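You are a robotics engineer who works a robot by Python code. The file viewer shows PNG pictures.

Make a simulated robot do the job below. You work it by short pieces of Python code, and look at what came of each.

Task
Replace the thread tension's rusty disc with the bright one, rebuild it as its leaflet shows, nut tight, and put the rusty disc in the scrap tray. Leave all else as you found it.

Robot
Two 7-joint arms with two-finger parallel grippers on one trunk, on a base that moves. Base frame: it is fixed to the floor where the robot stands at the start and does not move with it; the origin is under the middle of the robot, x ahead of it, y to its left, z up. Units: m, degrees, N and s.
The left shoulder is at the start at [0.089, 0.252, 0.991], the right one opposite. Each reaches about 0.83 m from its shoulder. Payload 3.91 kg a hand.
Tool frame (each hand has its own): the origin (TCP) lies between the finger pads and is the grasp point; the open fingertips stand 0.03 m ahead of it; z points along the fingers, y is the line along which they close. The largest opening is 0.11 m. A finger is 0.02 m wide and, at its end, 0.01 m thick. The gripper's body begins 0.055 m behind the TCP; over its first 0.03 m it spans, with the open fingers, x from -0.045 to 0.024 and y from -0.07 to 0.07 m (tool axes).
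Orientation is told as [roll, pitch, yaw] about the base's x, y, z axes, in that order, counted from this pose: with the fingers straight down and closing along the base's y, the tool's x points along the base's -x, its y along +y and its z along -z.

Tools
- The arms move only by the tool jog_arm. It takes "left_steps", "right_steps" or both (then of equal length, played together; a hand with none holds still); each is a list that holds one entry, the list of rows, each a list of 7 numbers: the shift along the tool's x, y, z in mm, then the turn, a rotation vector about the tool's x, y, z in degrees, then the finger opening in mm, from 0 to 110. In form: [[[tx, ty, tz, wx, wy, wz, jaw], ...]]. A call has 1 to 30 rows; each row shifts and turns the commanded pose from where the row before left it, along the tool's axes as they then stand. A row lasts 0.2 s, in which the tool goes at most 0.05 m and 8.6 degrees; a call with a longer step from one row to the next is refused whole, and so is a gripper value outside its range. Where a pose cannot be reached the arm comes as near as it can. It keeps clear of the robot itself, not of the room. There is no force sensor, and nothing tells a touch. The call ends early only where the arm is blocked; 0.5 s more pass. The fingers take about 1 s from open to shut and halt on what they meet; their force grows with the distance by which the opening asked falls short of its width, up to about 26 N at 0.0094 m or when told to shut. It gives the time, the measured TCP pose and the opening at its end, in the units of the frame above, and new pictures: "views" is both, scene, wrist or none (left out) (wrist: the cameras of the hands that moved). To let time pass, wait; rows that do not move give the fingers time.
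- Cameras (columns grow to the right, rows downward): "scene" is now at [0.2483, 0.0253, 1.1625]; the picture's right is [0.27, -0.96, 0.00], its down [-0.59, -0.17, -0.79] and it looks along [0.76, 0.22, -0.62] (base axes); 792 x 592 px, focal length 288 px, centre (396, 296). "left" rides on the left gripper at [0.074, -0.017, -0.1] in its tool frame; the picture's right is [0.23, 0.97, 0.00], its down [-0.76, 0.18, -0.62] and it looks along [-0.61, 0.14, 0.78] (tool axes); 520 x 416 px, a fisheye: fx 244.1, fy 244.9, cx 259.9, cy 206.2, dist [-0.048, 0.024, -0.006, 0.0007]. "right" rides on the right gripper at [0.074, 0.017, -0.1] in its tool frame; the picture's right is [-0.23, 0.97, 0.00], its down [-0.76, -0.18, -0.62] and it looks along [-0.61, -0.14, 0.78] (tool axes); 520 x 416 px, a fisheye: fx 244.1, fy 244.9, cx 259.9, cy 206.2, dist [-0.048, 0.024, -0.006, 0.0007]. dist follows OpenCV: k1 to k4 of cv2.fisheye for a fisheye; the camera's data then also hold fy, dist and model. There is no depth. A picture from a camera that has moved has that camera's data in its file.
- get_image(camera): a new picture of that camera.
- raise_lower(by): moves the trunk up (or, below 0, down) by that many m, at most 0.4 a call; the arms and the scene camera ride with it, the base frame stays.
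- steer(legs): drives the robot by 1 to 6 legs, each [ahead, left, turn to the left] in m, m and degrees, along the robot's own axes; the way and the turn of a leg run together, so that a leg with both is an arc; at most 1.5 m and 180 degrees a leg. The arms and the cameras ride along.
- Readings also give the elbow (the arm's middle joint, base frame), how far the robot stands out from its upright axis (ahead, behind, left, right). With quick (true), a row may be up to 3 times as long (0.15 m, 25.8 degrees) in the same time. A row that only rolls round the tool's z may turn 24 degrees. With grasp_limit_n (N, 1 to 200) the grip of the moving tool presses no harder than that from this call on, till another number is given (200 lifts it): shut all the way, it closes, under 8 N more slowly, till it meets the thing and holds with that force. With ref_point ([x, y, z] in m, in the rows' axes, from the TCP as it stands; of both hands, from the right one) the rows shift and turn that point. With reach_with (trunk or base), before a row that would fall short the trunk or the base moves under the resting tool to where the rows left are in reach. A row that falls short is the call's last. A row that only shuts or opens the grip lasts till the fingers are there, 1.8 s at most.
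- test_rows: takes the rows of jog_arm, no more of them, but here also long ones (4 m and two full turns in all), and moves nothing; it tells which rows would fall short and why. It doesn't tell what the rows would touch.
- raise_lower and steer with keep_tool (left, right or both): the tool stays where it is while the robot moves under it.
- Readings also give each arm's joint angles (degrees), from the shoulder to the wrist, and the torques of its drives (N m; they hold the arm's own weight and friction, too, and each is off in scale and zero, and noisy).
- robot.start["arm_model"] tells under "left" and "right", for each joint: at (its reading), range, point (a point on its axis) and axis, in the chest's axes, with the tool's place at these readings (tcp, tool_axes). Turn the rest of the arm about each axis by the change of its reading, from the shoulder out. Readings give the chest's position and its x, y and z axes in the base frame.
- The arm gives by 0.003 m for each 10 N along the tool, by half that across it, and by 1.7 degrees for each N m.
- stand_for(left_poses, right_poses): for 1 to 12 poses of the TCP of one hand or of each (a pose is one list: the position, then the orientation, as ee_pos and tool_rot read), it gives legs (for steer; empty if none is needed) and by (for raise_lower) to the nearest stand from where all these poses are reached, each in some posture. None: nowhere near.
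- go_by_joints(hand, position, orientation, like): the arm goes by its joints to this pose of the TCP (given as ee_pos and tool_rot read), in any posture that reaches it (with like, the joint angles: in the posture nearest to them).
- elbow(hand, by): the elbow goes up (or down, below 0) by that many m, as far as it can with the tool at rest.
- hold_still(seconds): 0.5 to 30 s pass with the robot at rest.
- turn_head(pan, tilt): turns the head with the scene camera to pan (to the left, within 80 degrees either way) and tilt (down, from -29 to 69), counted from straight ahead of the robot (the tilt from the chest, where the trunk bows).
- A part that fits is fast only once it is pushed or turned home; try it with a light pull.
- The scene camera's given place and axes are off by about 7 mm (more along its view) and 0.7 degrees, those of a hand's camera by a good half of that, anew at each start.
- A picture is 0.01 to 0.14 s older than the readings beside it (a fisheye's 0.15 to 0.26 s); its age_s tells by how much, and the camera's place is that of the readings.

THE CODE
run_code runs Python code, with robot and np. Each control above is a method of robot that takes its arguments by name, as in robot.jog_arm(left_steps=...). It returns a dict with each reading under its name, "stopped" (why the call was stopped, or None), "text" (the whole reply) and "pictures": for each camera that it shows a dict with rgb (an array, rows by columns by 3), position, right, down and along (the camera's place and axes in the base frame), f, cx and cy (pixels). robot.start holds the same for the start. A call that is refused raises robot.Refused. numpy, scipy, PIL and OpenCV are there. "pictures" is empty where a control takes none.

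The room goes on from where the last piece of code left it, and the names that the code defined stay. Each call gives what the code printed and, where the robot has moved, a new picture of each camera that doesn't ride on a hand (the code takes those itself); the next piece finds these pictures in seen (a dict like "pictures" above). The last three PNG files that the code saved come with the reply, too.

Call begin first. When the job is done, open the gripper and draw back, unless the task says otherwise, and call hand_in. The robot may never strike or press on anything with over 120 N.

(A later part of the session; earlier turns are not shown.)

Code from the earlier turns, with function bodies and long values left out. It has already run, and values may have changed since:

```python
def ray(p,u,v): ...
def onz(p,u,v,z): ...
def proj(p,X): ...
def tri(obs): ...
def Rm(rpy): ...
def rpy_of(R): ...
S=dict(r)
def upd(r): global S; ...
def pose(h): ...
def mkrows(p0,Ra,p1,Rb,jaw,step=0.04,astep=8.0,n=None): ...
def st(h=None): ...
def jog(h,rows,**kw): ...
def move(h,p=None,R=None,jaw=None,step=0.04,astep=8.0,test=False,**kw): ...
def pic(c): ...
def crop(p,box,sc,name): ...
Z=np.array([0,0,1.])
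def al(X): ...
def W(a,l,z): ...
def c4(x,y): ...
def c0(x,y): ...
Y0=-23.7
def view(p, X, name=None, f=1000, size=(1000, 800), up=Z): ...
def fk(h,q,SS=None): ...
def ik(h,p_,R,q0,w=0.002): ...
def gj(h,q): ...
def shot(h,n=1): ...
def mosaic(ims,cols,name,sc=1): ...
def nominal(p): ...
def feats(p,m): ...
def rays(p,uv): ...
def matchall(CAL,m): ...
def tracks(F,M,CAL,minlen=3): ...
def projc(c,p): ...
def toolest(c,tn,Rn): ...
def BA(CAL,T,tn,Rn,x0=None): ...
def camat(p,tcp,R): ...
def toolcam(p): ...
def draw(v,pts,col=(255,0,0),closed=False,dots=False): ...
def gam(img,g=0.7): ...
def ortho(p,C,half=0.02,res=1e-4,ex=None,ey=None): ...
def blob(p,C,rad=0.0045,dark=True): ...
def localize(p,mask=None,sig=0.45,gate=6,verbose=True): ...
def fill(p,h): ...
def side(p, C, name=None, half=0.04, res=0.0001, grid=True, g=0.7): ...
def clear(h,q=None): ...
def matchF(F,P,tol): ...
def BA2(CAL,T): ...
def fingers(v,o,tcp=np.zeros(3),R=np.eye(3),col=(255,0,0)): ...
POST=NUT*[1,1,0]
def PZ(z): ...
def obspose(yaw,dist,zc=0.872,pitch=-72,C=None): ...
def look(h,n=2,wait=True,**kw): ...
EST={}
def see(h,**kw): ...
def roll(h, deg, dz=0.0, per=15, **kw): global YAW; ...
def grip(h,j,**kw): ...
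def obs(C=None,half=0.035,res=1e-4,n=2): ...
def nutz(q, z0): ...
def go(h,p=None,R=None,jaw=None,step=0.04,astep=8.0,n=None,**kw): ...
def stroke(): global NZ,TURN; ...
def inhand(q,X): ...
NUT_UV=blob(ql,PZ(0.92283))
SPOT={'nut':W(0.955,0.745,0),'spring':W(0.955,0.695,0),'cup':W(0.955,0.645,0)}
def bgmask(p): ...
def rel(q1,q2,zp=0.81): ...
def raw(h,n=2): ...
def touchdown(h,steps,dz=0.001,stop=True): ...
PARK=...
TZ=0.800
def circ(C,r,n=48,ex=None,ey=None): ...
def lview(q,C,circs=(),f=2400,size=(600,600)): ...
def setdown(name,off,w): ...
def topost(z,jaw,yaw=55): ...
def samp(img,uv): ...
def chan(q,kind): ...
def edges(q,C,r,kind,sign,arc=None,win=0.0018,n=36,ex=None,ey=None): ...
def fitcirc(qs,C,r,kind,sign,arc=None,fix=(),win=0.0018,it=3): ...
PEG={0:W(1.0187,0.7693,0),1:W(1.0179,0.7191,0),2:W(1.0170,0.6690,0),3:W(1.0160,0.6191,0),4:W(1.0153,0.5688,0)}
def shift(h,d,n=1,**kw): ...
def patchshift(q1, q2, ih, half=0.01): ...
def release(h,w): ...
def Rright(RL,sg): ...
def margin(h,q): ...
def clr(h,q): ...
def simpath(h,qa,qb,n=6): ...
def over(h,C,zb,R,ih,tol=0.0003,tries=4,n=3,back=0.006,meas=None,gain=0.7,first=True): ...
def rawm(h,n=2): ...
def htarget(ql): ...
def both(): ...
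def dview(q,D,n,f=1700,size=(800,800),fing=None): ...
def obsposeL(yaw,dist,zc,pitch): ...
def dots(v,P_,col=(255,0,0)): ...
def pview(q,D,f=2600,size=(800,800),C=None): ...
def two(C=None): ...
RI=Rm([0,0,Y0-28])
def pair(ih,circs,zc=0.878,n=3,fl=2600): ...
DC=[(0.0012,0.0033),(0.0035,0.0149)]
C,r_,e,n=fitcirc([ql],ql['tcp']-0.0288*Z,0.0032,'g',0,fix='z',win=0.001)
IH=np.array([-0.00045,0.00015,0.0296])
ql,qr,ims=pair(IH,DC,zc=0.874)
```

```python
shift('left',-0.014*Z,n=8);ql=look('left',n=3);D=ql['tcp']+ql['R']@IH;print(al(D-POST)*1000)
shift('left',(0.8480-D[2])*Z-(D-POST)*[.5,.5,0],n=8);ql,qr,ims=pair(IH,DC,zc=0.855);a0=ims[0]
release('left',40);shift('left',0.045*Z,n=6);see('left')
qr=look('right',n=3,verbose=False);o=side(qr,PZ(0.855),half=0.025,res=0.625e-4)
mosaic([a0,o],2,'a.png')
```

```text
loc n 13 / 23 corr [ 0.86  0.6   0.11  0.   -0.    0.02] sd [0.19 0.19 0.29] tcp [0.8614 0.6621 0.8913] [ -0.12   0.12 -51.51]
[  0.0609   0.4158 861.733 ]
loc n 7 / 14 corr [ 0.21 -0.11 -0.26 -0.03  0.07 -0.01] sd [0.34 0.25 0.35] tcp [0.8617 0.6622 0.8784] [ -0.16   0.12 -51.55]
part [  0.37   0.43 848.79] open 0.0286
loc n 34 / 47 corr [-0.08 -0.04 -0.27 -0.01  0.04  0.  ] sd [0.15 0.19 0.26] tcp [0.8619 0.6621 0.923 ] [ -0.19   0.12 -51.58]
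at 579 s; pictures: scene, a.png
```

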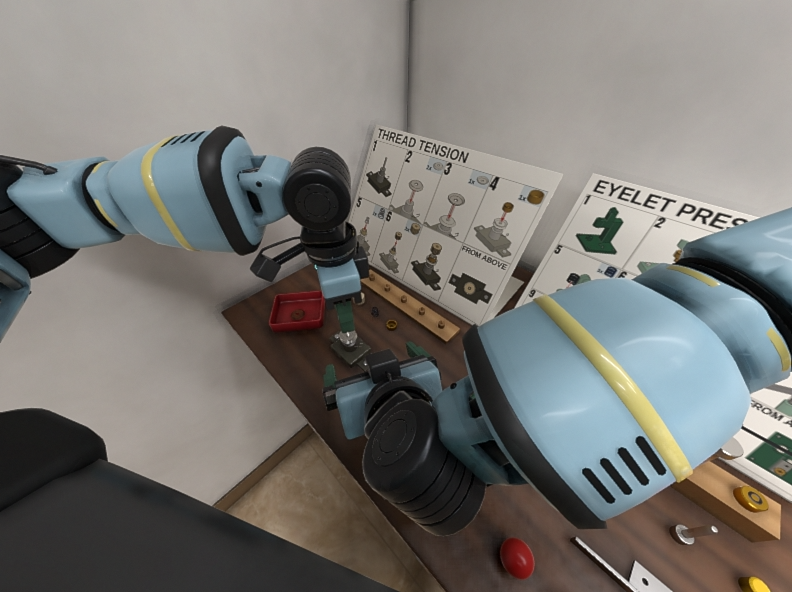

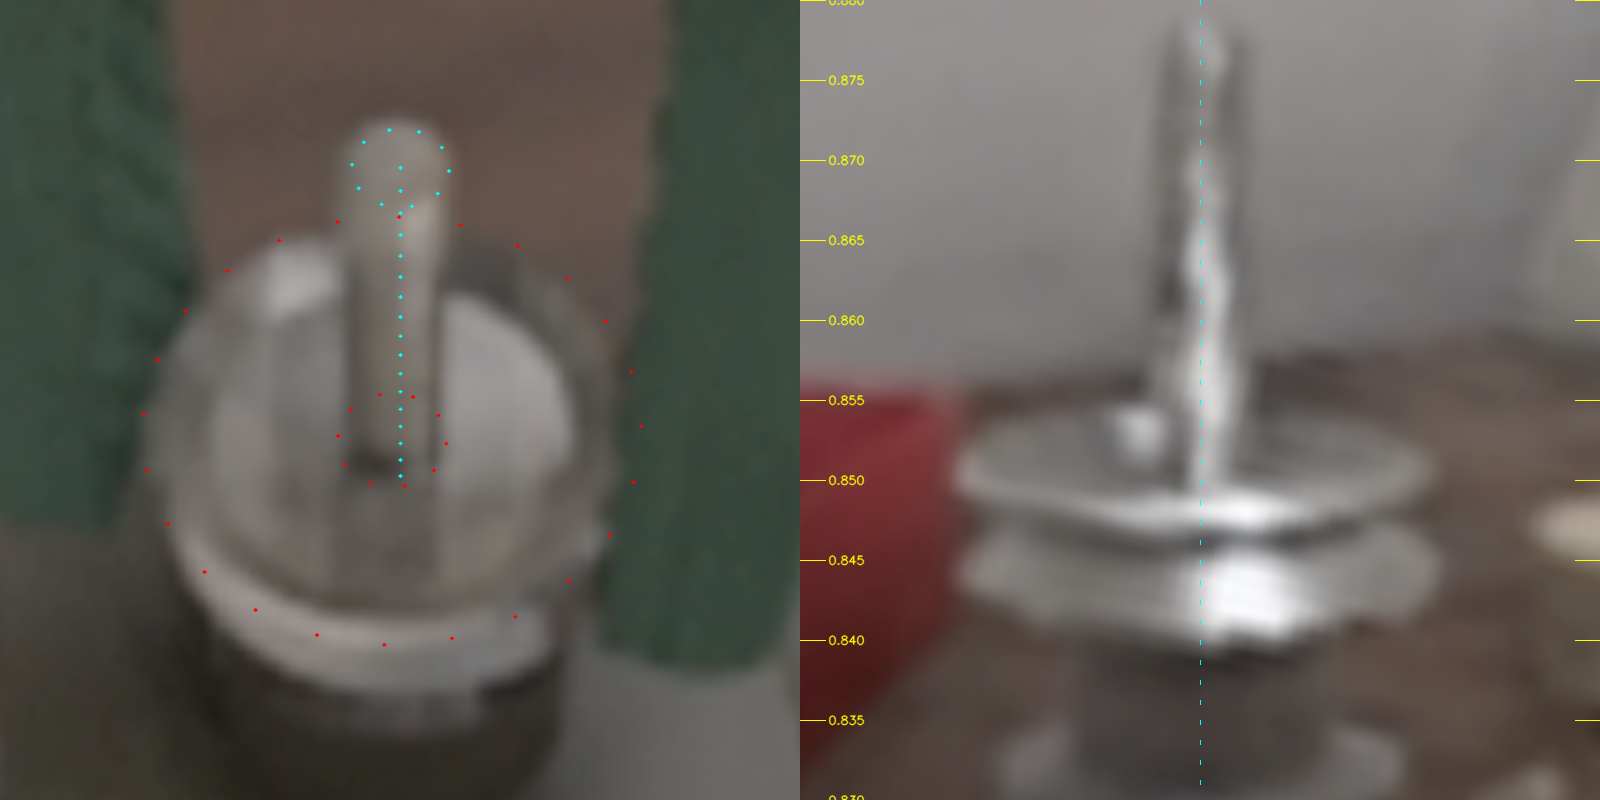

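```python
def fetch(name,ztcp,jaw,zr,r,kind,sign,limit=12,C=None):
    go('left',EST['left'][0]*[1,1,0]+0.935*Z);go('left',SPOT[name]+0.935*Z,[0,0,Y0],jaw=jaw);q1=see('left',n=3)
    go('left',SPOT[name]+0.89*Z,[0,0,Y0]);q2=see('left',n=3)
    C0=PARK[name][0]*[1,1,0]+zr*Z
    if C is None:
        C,r_,e,n=fitcirc([q1,q2],C0,r,kind,sign,fix='z',win=0.002);print('found',al(C),r_,e,'parked',al(C0))
    q=over('left',C,ztcp,[0,0,Y0],np.zeros(3),tol=0.0005)
    a0=lview(q2,C,[(C,r)]);a1=lview(q,C,[(C,r)])
    grip('left',0,grasp_limit_n=limit);q=look('left');zg=q['tcp'][2]
    shift('left',0.006*Z,n=3);shift('left',0.04*Z,n=4);q=see('left',n=3)
    a2=lview(q,q['tcp']-0.027*Z,[(q['tcp']-(zg-zr)*Z,r)]);print('zg',zg,S['left_opening'])
    return zg,[a0,a1,a2]
zg,ims=fetch('cup',0.8334,32,0.810,0.0098,'rb',-1);mosaic(ims,3,'b.png',0.8)
IH=np.array([0,0.0002,zg-TZ]);CC=[(0.010,0.0098),(0.0015,0.0034)]
go('left',SPOT['cup']+0.935*Z,step=0.02);go('left',PZ(0.935),RI);see('left')
go('left',PZ(0.884)-RI@IH,RI,step=0.01);ql,qr,ims=pair(IH,CC,zc=0.882);mosaic(ims,2,'a.png')
C,r_,e,n=fitcirc([ql],ql['tcp']-(IH[2]-0.010)*Z,0.0098,'rb',-1,[(110,250)],fix='zr',win=0.0015);print(inhand(ql,C)*1000,r_,e,n)
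```

```text
loc n 35 / 56 corr [ 0.86  0.47  0.44 -0.02 -0.03  0.02] sd [0.17 0.18 0.18] tcp [0.9537 0.6445 0.9345] [  0.07   0.22 -23.69]
loc n 22 / 38 corr [-1.04 -0.42 -0.27 -0.    0.04  0.1 ] sd [0.14 0.13 0.18] tcp [0.9557 0.6447 0.8908] [ -0.27  -0.08 -23.62]
found [0.9542 0.6457 0.81  ] 0.010502066210683997 0.109 parked [0.955 0.645 0.81 ]
  err [-0.04  0.4  -0.01] [ 0.47 -0.16  0.11]
opening 0.0194
loc n 6 / 13 corr [-0.3   0.14 -0.36  0.05  0.01  0.11] sd [0.11 0.12 0.28] tcp [0.9542 0.6461 0.8336] [  0.46  -0.16 -23.59]
loc n 16 / 33 corr [-0.17  0.13 -0.74  0.01  0.02  0.04] sd [0.14 0.12 0.2 ] tcp [0.9545 0.6465 0.8794] [  0.39  -0.17 -23.6 ]
zg 0.8335575256924954 0.0194
loc n 38 / 58 corr [-0.58 -0.05  0.1  -0.01 -0.    0.  ] sd [0.16 0.19 0.26] tcp [0.8617 0.6624 0.934 ] [ -0.16  -0.09 -51.71]
loc n 33 / 54 corr [ 0.12 -0.24 -0.8  -0.03  0.08 -0.01] sd [0.14 0.19 0.26] tcp [0.8612 0.662  0.9187] [ -0.25  -0.15 -51.72]
part [ -0.46   0.42 885.15] open 0.0194
[-0.4074  0.324  23.5575] 0.009799996700087864 0.042 19
at 594 s; pictures: scene, b.png, a.png
```

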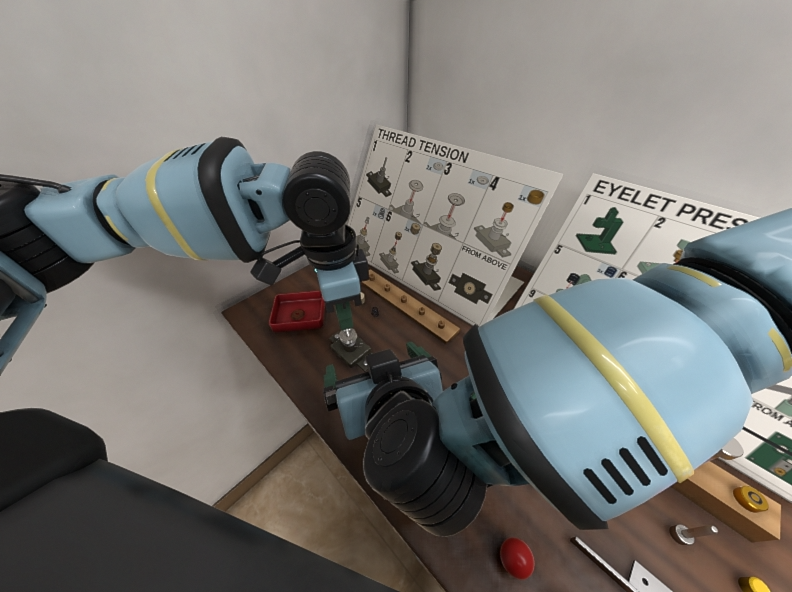

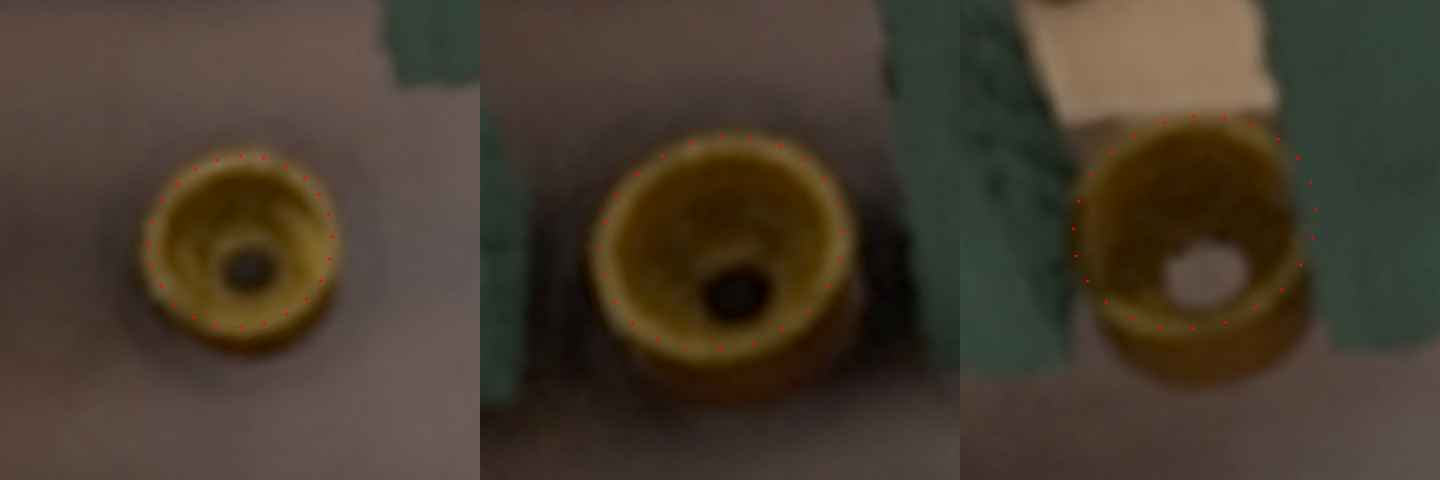

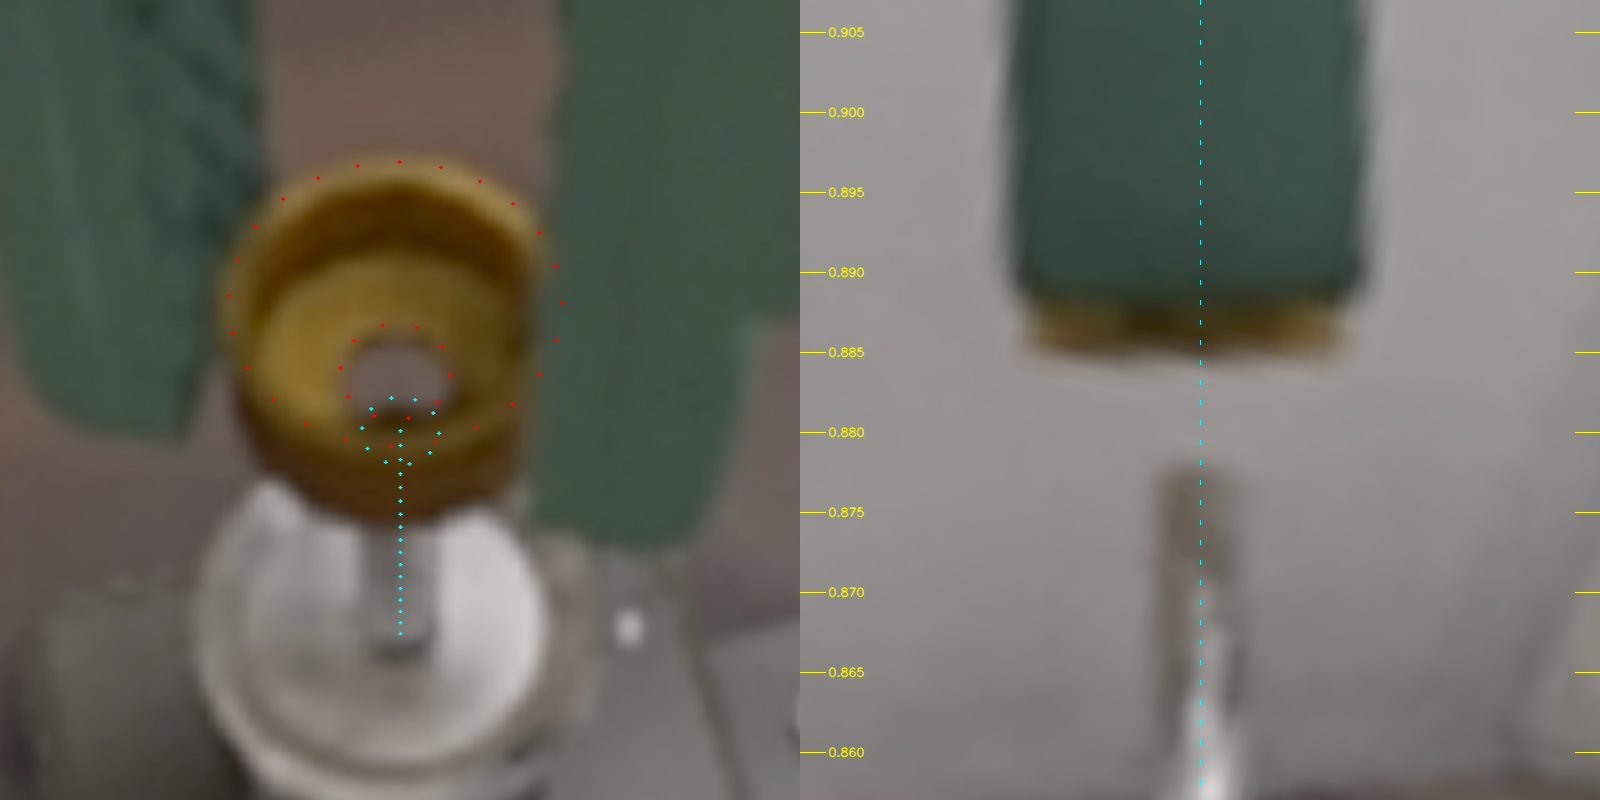

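```python
IH=np.array([0.00025,0.00025,0.0339]);EST['left']=(ql['tcp'],ql['R'])
q=over('left',POST,0.8795,RI,IH,tol=0.00025,first=False,tries=5)
ql,qr,ims=pair(IH,CC,zc=0.88)
shift('left',-0.004*Z,n=5);ql,qr,ims2=pair(IH,CC,zc=0.88);mosaic(ims+ims2,2,'a.png',0.7)
```

```text
err [ 0.9   0.15 -0.04] [-0.27 -0.14 -0.03]
  err [ 0.69 -0.25 -0.16] [-0.23 -0.15  0.01]
  err [-0.21 -0.16 -1.07] [-0.17 -0.14  0.03]
  err [-0.06 -0.26 -0.48] [-0.19 -0.16  0.03]
  err [-0.18  0.15  0.94] [-0.27 -0.17 -0.03]
loc n 31 / 49 corr [-0.14 -0.69 -0.65 -0.07  0.05 -0.02] sd [0.16 0.19 0.27] tcp [0.8616 0.6615 0.9145] [ -0.26  -0.17 -51.73]
part [ -0.22   0.06 880.56] open 0.0194
loc n 31 / 49 corr [ 0.27 -0.11 -0.36 -0.02  0.02 -0.06] sd [0.16 0.18 0.27] tcp [0.8617 0.6614 0.9098] [ -0.19  -0.13 -51.73]
part [ -0.1   -0.04 875.89] open 0.0194
at 608 s; pictures: scene, a.png
```

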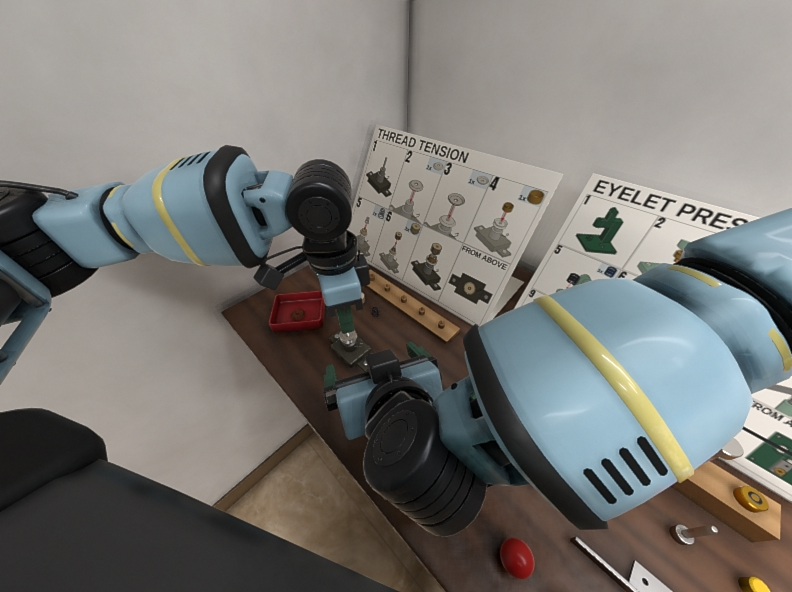

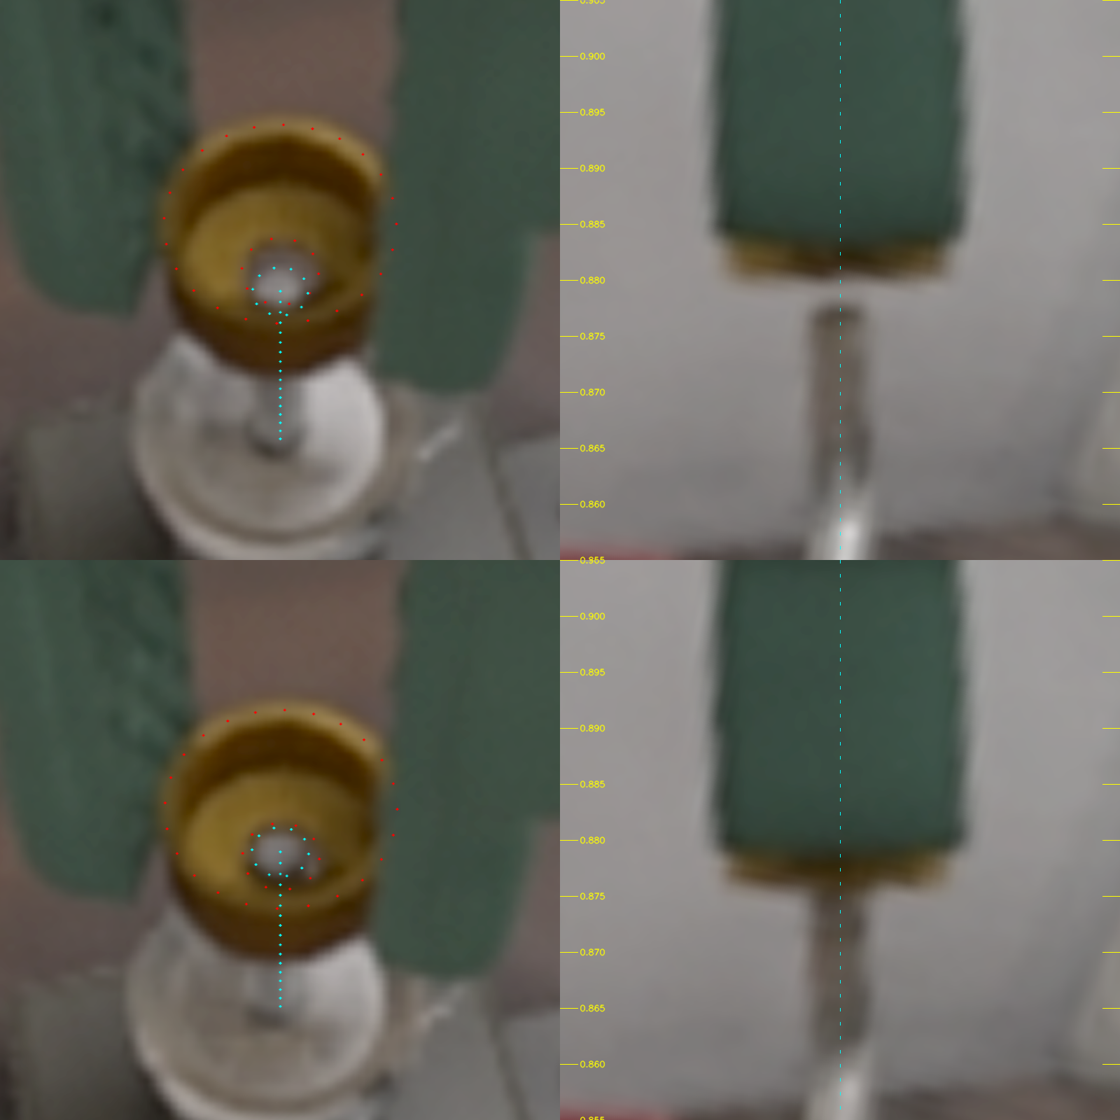

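```python
shift('left',-0.014*Z,n=8);ql=look('left',n=3);D=ql['tcp']+ql['R']@IH;print(al(D-POST)*1000)
shift('left',(0.8487-D[2])*Z-(D-POST)*[.5,.5,0],n=8);ql,qr,ims=pair(IH,CC,zc=0.857);a0=ims[0]
release('left',32);shift('left',0.045*Z,n=6);see('left')
qr=look('right',n=3,verbose=False);o=side(qr,PZ(0.857),half=0.025,res=0.625e-4)
mosaic([a0,o],2,'a.png',0.8)
go('left',PZ(0.935));go('left',SPOT['spring']+0.935*Z,[0,0,Y0],jaw=26);q1=see('left',n=3)
go('left',SPOT['spring']+0.88*Z,[0,0,Y0]);q2=see('left',n=3)
C0=PARK['spring'][0]*[1,1,0]
C,r_,e,n=fitcirc([q1,q2],C0+0.801*Z,0.0077,'rb',1,[(-100,100)],fix='z',win=0.002);print(al(C),r_,e,al(C0))
mosaic([lview(q,C0+0.808*Z,[(C,0.0077),(C+0.0155*Z,0.005)],f=3500) for q in (q1,q2)],2,'b.png')
```

```text
loc n 21 / 35 corr [-0.22 -0.45 -0.33 -0.02  0.05  0.01] sd [0.15 0.18 0.27] tcp [0.862  0.6614 0.8962] [ -0.25  -0.18 -51.7 ]
[  0.1844  -0.074  862.3338]
loc n 10 / 22 corr [ 0.16 -0.   -0.22 -0.04  0.07  0.04] sd [0.15 0.18 0.28] tcp [0.8617 0.661  0.8824] [ -0.13  -0.12 -51.68]
part [ -0.06  -0.42 848.51] open 0.0194
loc n 27 / 54 corr [ 0.69 -0.22 -0.49 -0.05  0.04 -0.03] sd [0.17 0.2  0.27] tcp [0.8614 0.6611 0.9278] [ -0.2   -0.06 -52.24]
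loc n 48 / 65 corr [-0.15  0.3   0.12  0.01  0.02  0.07] sd [0.18 0.14 0.18] tcp [0.9549 0.6953 0.9343] [  0.08   0.1  -23.36]
loc n 23 / 35 corr [-0.45 -0.42  0.11 -0.01  0.02 -0.02] sd [0.15 0.13 0.24] tcp [0.9553 0.6945 0.8808] [  0.12   0.03 -23.81]
[0.9557 0.6946 0.801 ] 0.007786478040860732 0.196 [0.955 0.695 0.   ]
at 621 s; pictures: scene, a.png, b.png
```

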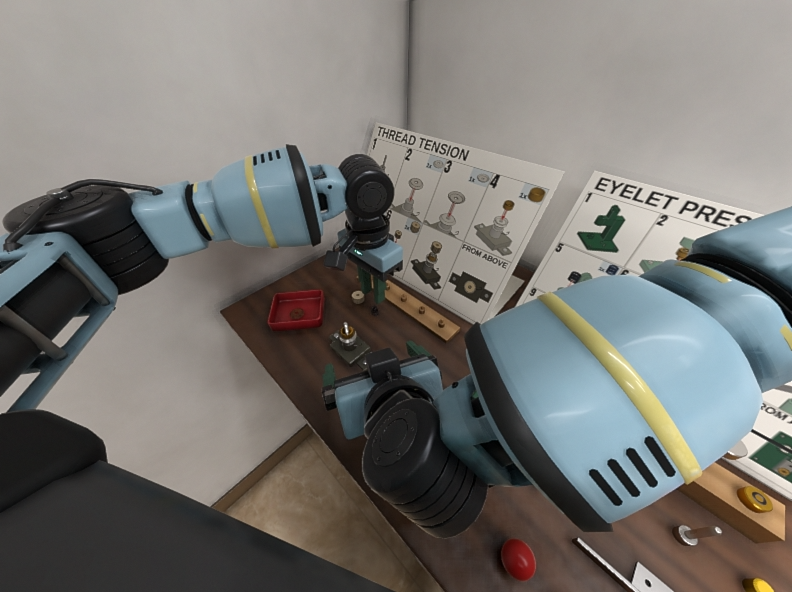

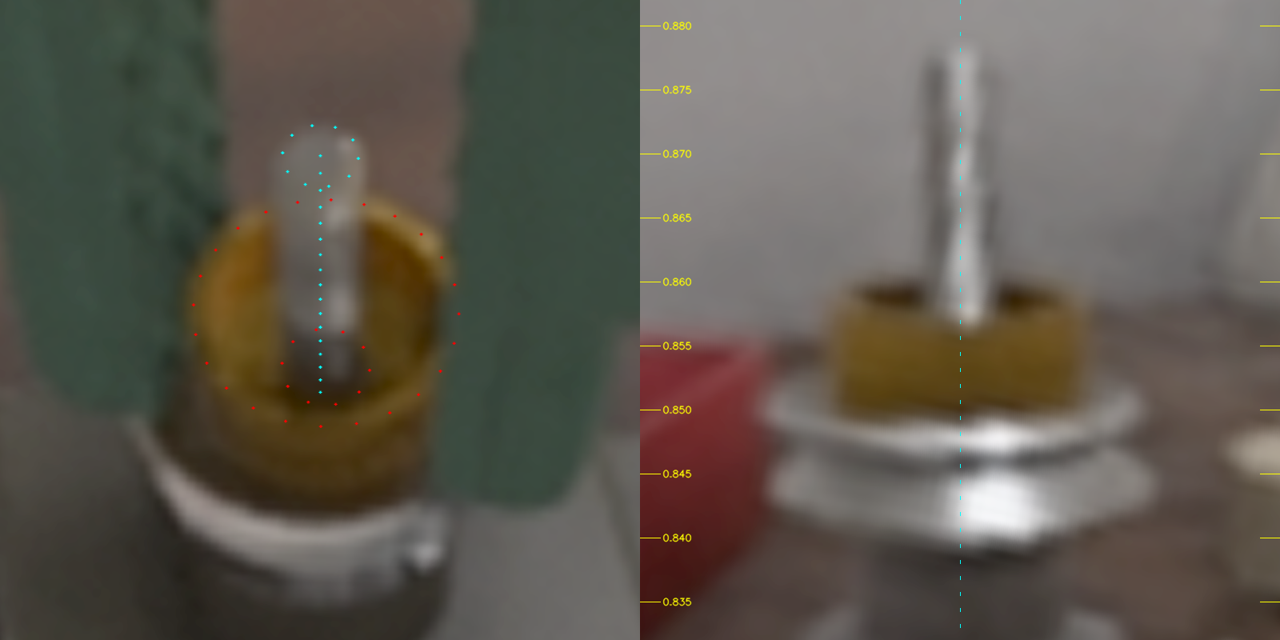

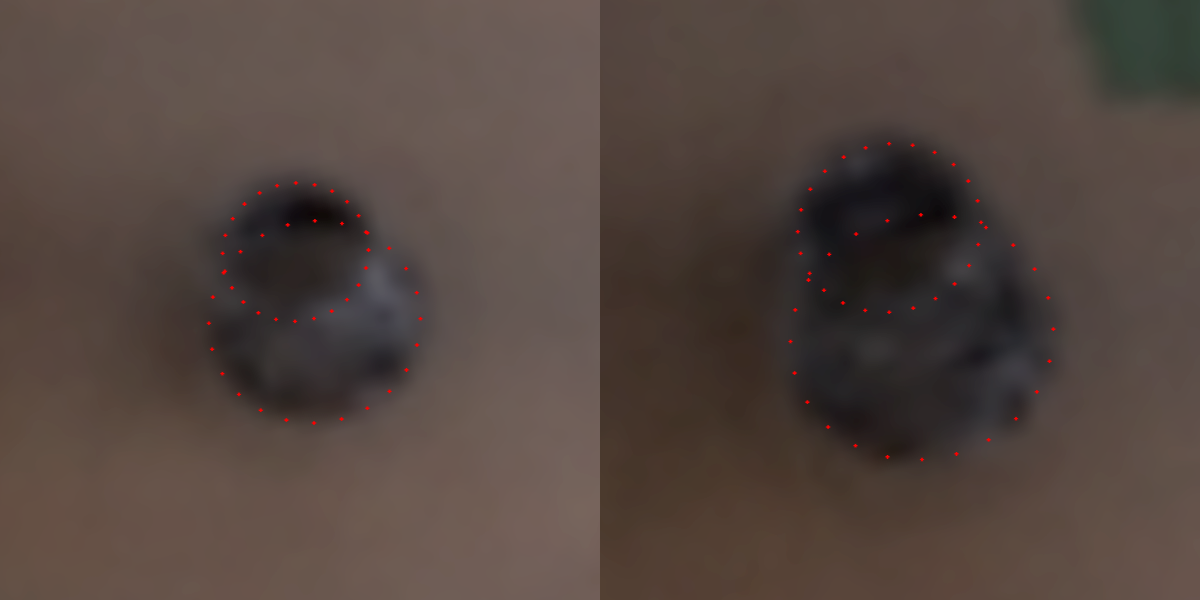

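```python
C=W(0.9557,0.6948,0)
q=over('left',C,0.8402,[0,0,Y0],np.zeros(3),tol=0.0005)
grip('left',0,grasp_limit_n=12);q=look('left');zg=q['tcp'][2]
shift('left',0.006*Z,n=3);shift('left',0.04*Z,n=4);go('left',SPOT['spring']+0.94*Z,step=0.02)
IH=np.array([0,0.0002,zg-TZ]);SC=[(0.001,0.0077),(0.0165,0.005)]
go('left',PZ(0.94),[0,0,Y0+62]);see('left');go('left',PZ(0.884+IH[2]),[0,0,Y0+62],step=0.01)
ql,qr,ims=pair(IH,SC,zc=0.886);EST['left']=(ql['tcp'],ql['R'])
go('left',PZ(0.884)-RI@IH,RI);ql,qr,ims2=pair(IH,SC,zc=0.886);mosaic(ims+ims2,2,'a.png',0.8)
```

```text
err [-0.05 -0.07  0.61] [ 0.08  0.01 -0.14]
opening 0.0122
loc n 12 / 16 corr [-0.41 -0.09  0.13 -0.06 -0.01 -0.06] sd [0.17 0.19 0.28] tcp [0.9556 0.6949 0.8403] [  0.06  -0.03 -23.83]
loc n 72 / 89 corr [-1.17  0.31 -0.24 -0.03  0.14  0.  ] sd [0.19 0.18 0.25] tcp [0.8617 0.6619 0.9382] [-0.09 -0.01 38.41]
loc n 62 / 78 corr [-0.19 -0.08 -0.1   0.03  0.02 -0.02] sd [0.17 0.16 0.24] tcp [0.8621 0.6619 0.9248] [-0.14 -0.16 38.38]
part [  0.34   0.45 884.45] open 0.0122
loc n 42 / 59 corr [ 0.07  0.2  -0.36 -0.    0.02  0.03] sd [0.14 0.18 0.26] tcp [0.8617 0.6614 0.9247] [ -0.37  -0.04 -51.64]
part [  0.02  -0.3  884.33] open 0.0122
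at 636 s; pictures: scene, a.png
```

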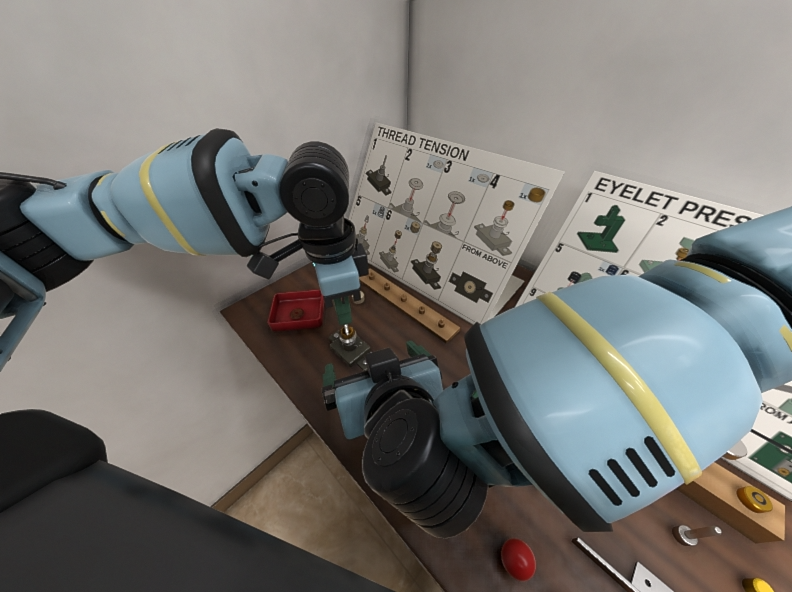

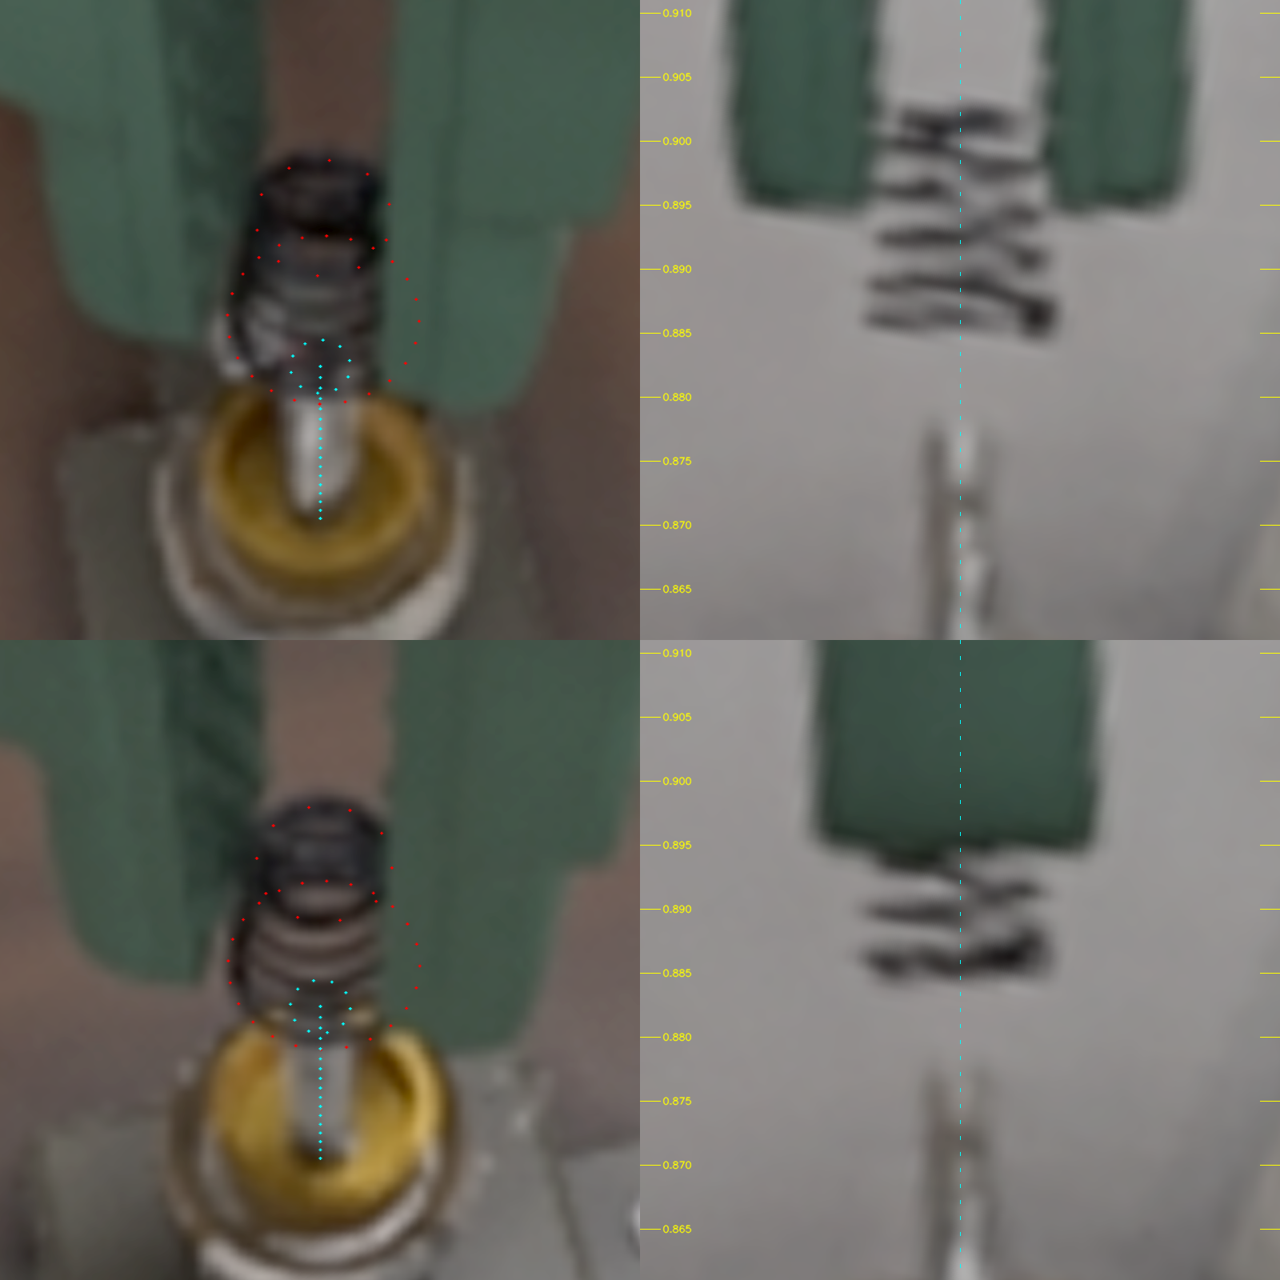

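```python
IH=np.array([0.0003,0.0001,0.0403]);EST['left']=(ql['tcp'],ql['R'])
q=over('left',POST,0.8795,RI,IH,tol=0.0003,first=False,tries=4)
shift('left',-0.004*Z,n=5);ql,qr,ims=pair(IH,SC,zc=0.88);D=ql['tcp']+ql['R']@IH
if D[2]<0.8766:
    shift('left',-0.008*Z,n=6);ql,qr,ims2=pair(IH,SC,zc=0.875);ims+=ims2
mosaic(ims,2,'a.png',0.7)
```

```text
err [-0.25 -0.31  0.35] [-0.34 -0.08  0.12]
  err [ 0.18  0.12 -0.36] [-0.37 -0.08  0.1 ]
loc n 35 / 47 corr [-0.1  -0.07 -0.08 -0.01  0.03  0.  ] sd [0.14 0.18 0.26] tcp [0.8623 0.6618 0.9164] [ -0.4   -0.03 -51.62]
part [  0.23   0.16 876.06] open 0.0122
loc n 33 / 52 corr [-0.85 -0.25  0.3  -0.02 -0.    0.06] sd [0.15 0.18 0.26] tcp [0.8623 0.6617 0.9079] [ -0.34  -0.08 -51.57]
part [  0.33   0.11 867.58] open 0.0122
at 644 s; pictures: scene, a.png
```

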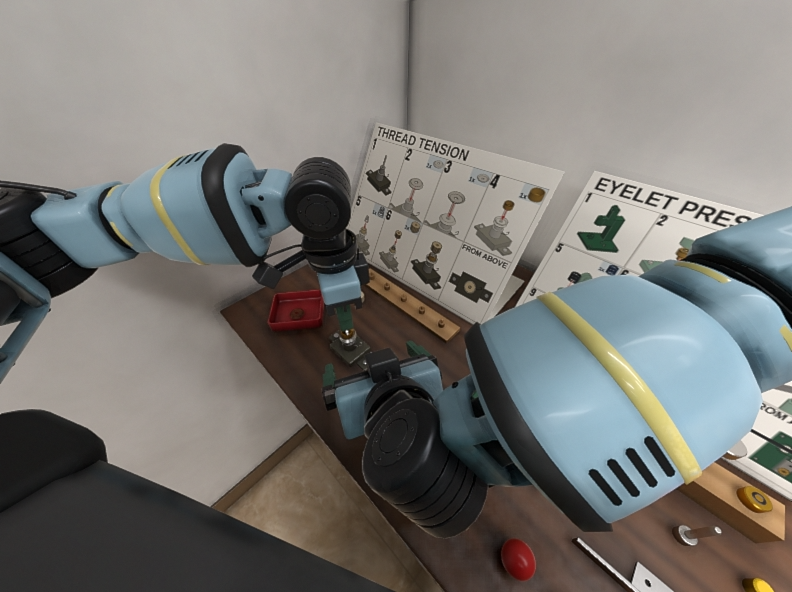

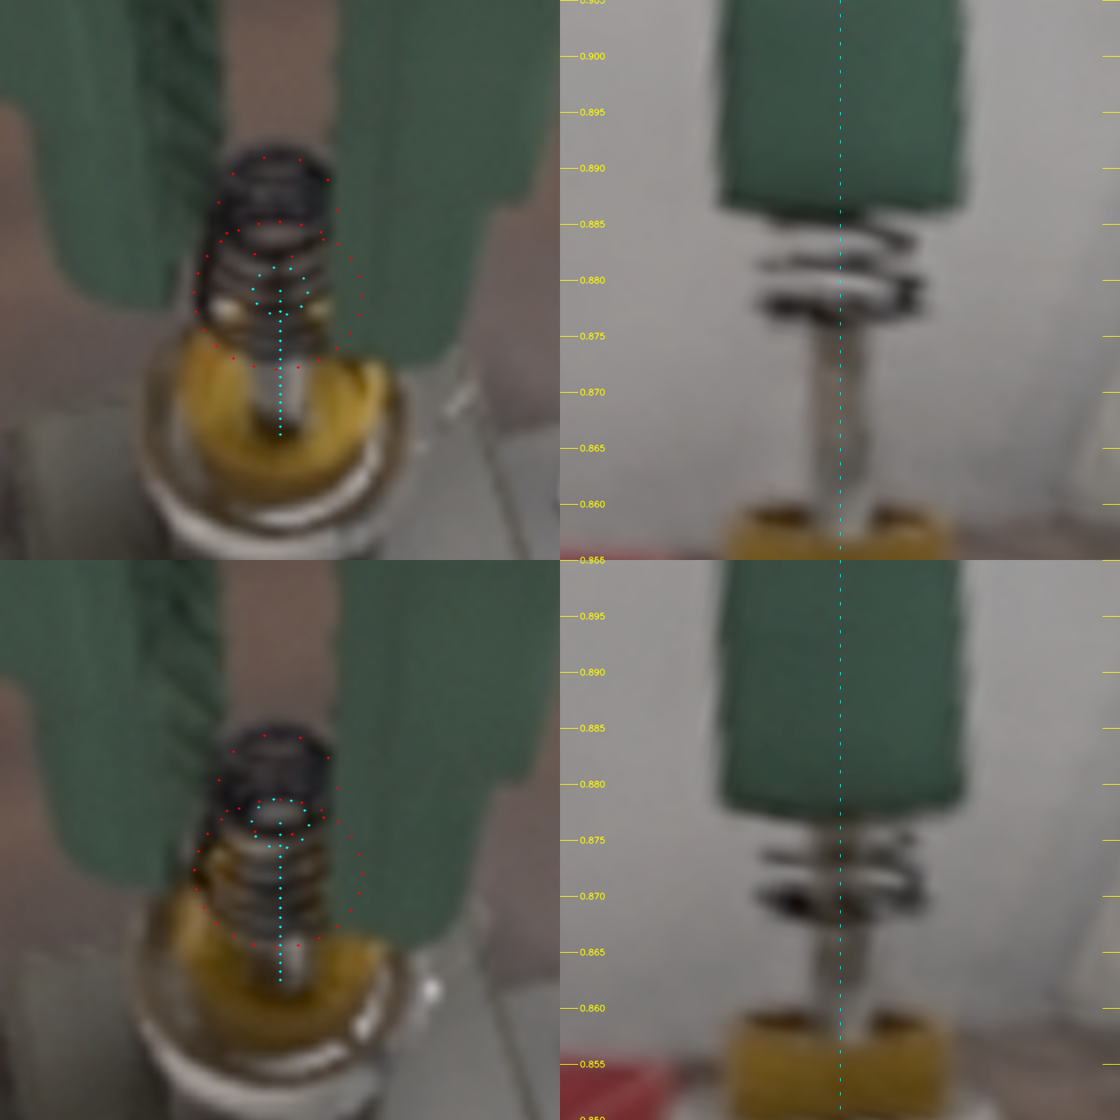

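```python
shift('left',-0.007*Z-(D-POST)*[.5,.5,0],n=6);ql=look('left',n=3);D=ql['tcp']+ql['R']@IH;print(al(D-POST)*1000)
shift('left',-0.0045*Z,n=5);ql,qr,ims=pair(IH,SC,zc=0.865);D=ql['tcp']+ql['R']@IH
if D[2]<0.8572:
    shift('left',(0.8507-D[2])*Z,n=5);ql=look('left',n=3);D=ql['tcp']+ql['R']@IH;print(al(D-POST)*1000)
    release('left',26);shift('left',0.035*Z,n=6);ql=see('left')
    qr=look('right',n=3,verbose=False);ims+=[lview(ql,PZ(0.86),f=3200,size=(800,800)),side(qr,PZ(0.86),half=0.025,res=0.625e-4)]
mosaic(ims,2,'a.png',0.7)
```

```text
loc n 16 / 38 corr [-0.06  0.04  0.05  0.    0.01  0.06] sd [0.17 0.19 0.27] tcp [0.8623 0.6612 0.9002] [ -0.33  -0.07 -51.56]
[  0.3335  -0.3777 859.94  ]
loc n 21 / 39 corr [ 0.88  0.21 -0.15  0.    0.02  0.08] sd [0.13 0.17 0.26] tcp [0.8625 0.6616 0.8962] [ -0.38  -0.06 -51.58]
part [  0.44  -0.03 855.93] open 0.0122
loc n 16 / 30 corr [-0.18  0.64 -0.71  0.01  0.06  0.06] sd [0.14 0.17 0.27] tcp [0.8622 0.662  0.8913] [ -0.4   -0.05 -51.57]
[  0.1916   0.3286 850.9947]
loc n 37 / 57 corr [ 0.01  0.49  0.25  0.02 -0.04  0.06] sd [0.17 0.19 0.27] tcp [0.8619 0.6619 0.9264] [ -0.3   -0.04 -51.59]
at 654 s; pictures: scene, a.png
```

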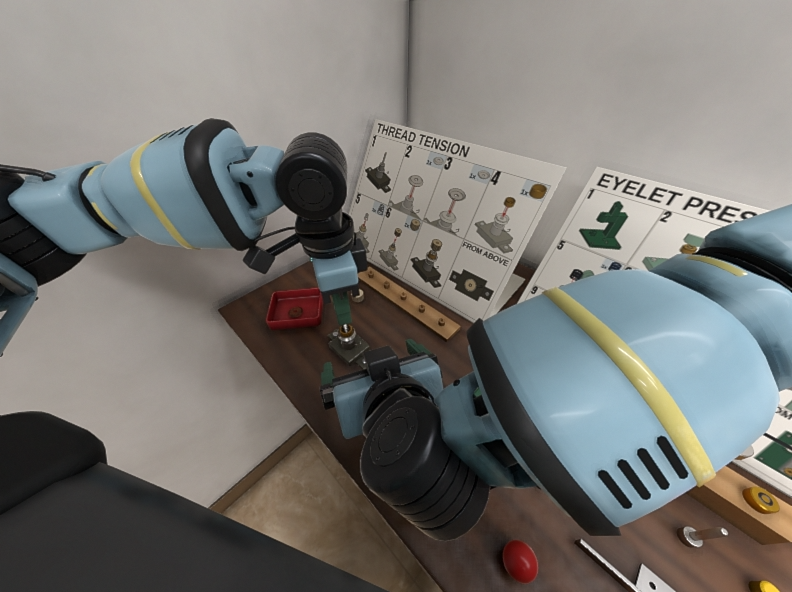

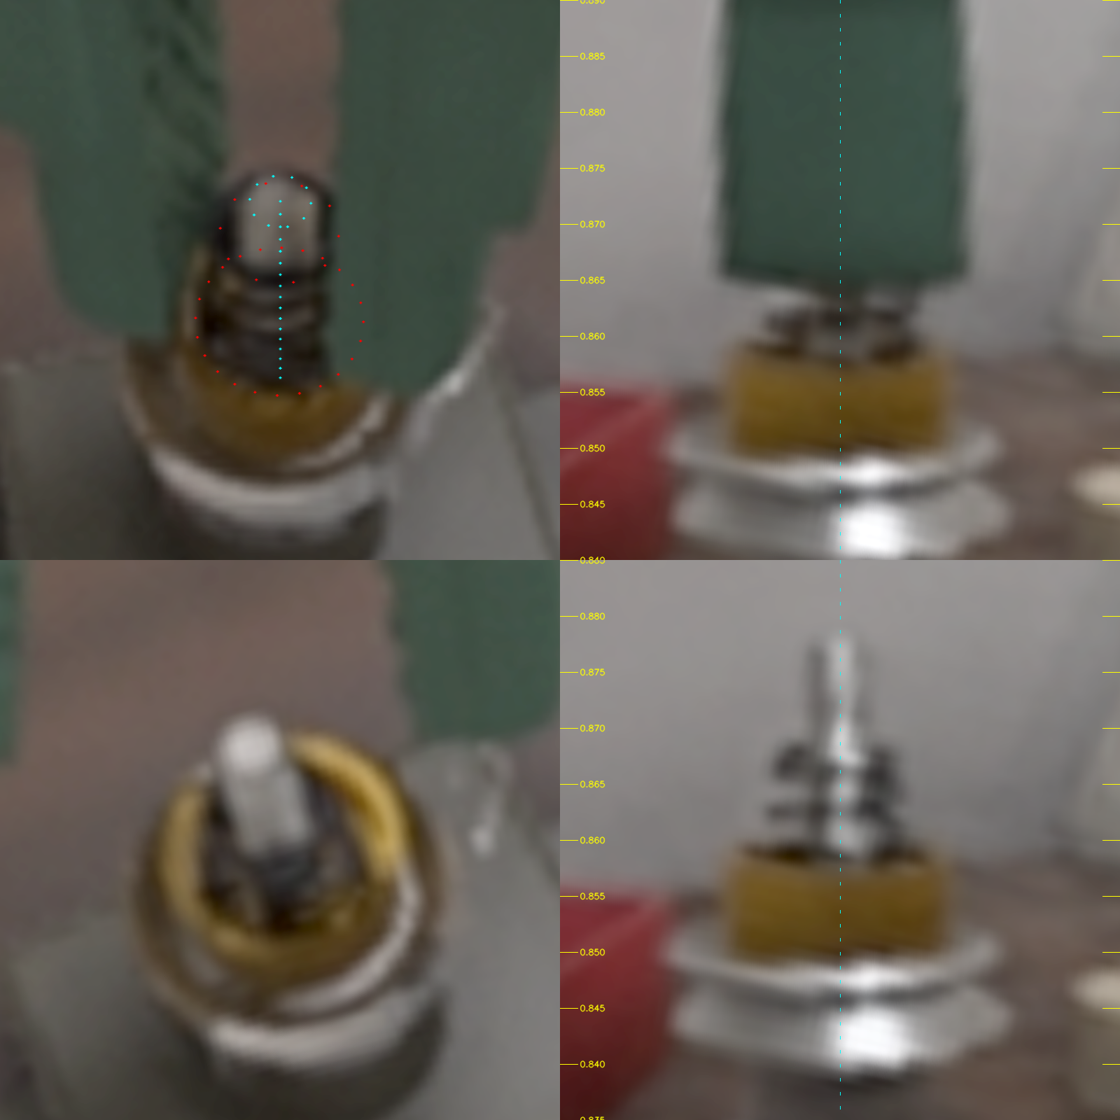

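```python
go('left',PZ(0.935));go('left',SPOT['nut']+0.935*Z,[0,0,Y0],jaw=38);q1=see('left',n=3)
go('left',SPOT['nut']+0.88*Z,[0,0,Y0]);q2=see('left',n=3)
C0=PARK['nut'][0]*[1,1,0]+0.8195*Z
Cs=[onz(q,*blob(q,C0),0.8195) for q in (q1,q2)];print([al(c) for c in Cs]);C=np.mean(Cs,0)
def mnut(q,e):
    X=onz(q,*blob(q,C),0.8195);return np.r_[(q['tcp']-X)[:2]+(q['R'][:,2]*0.015)[:2],e[2]]
q=over('left',C,0.8345,[0,0,Y0],np.zeros(3),tol=0.0003,meas=mnut)
grip('left',0,grasp_limit_n=200);q=look('left');zg=q['tcp'][2]
shift('left',0.006*Z,n=3);shift('left',0.04*Z,n=4);go('left',SPOT['nut']+0.94*Z,step=0.02)
IH=np.array([0,0,zg-TZ]);NC=[(0.0195,0.0124),(0.0195,0.0032)]
go('left',PZ(0.94),RI);see('left');go('left',PZ(0.884)-RI@IH,RI,step=0.01)
ql,qr,ims=pair(IH,NC,zc=0.886);mosaic(ims,2,'a.png')
X=ql['tcp']-(IH[2]-0.0195)*Z;print(zg,inhand(ql,onz(ql,*blob(ql,X),X[2]))*1000,blob(ql,X)-NUT_UV)
```

```text
loc n 47 / 63 corr [-0.57 -0.24 -0.55 -0.01  0.06 -0.04] sd [0.21 0.16 0.22] tcp [0.9555 0.7441 0.9349] [  0.4   -0.   -23.75]
loc n 22 / 31 corr [-0.4   0.06 -0.37  0.03  0.02  0.03] sd [0.21 0.17 0.27] tcp [0.9542 0.7448 0.8798] [ -0.22  -0.05 -23.75]
[array([0.9557, 0.7448, 0.8195]), array([0.9555, 0.7452, 0.8195])]
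  err [ 0.25 -0.76  0.75] [-0.24 -0.07 -0.09]
loc: few
  err [ 0.05 -0.3  -0.78] [-0.27 -0.03 -0.11]
  err [-0.26  0.85  0.13] [-0.23 -0.05 -0.09]
  err [-0.02  0.59  0.15] [-0.17  0.06 -0.11]
  err [ 0.86  0.14 -0.32] [-0.18  0.05 -0.09]
opening 0.0246
loc n 2 / 6 corr [ 0.28  0.24 -0.2   0.05  0.    0.01] sd [0.31 0.39 0.32] tcp [0.9572 0.7465 0.8342] [ -0.17   0.05 -23.79]
loc n 43 / 57 corr [ 0.46 -0.67 -0.07 -0.06  0.01  0.02] sd [0.15 0.19 0.26] tcp [0.8605 0.6601 0.9405] [  0.33  -0.03 -51.32]
loc n 33 / 55 corr [ 0.32  0.25 -0.39 -0.02  0.02  0.01] sd [0.14 0.18 0.26] tcp [0.8617 0.6613 0.9177] [ -0.21   0.11 -51.88]
part [ -0.1   -0.43 883.52] open 0.0246
0.8342216460115277 [ 1.2724 -0.6581 14.7265] [-0.063  -1.6935]
at 677 s; pictures: scene, a.png
```

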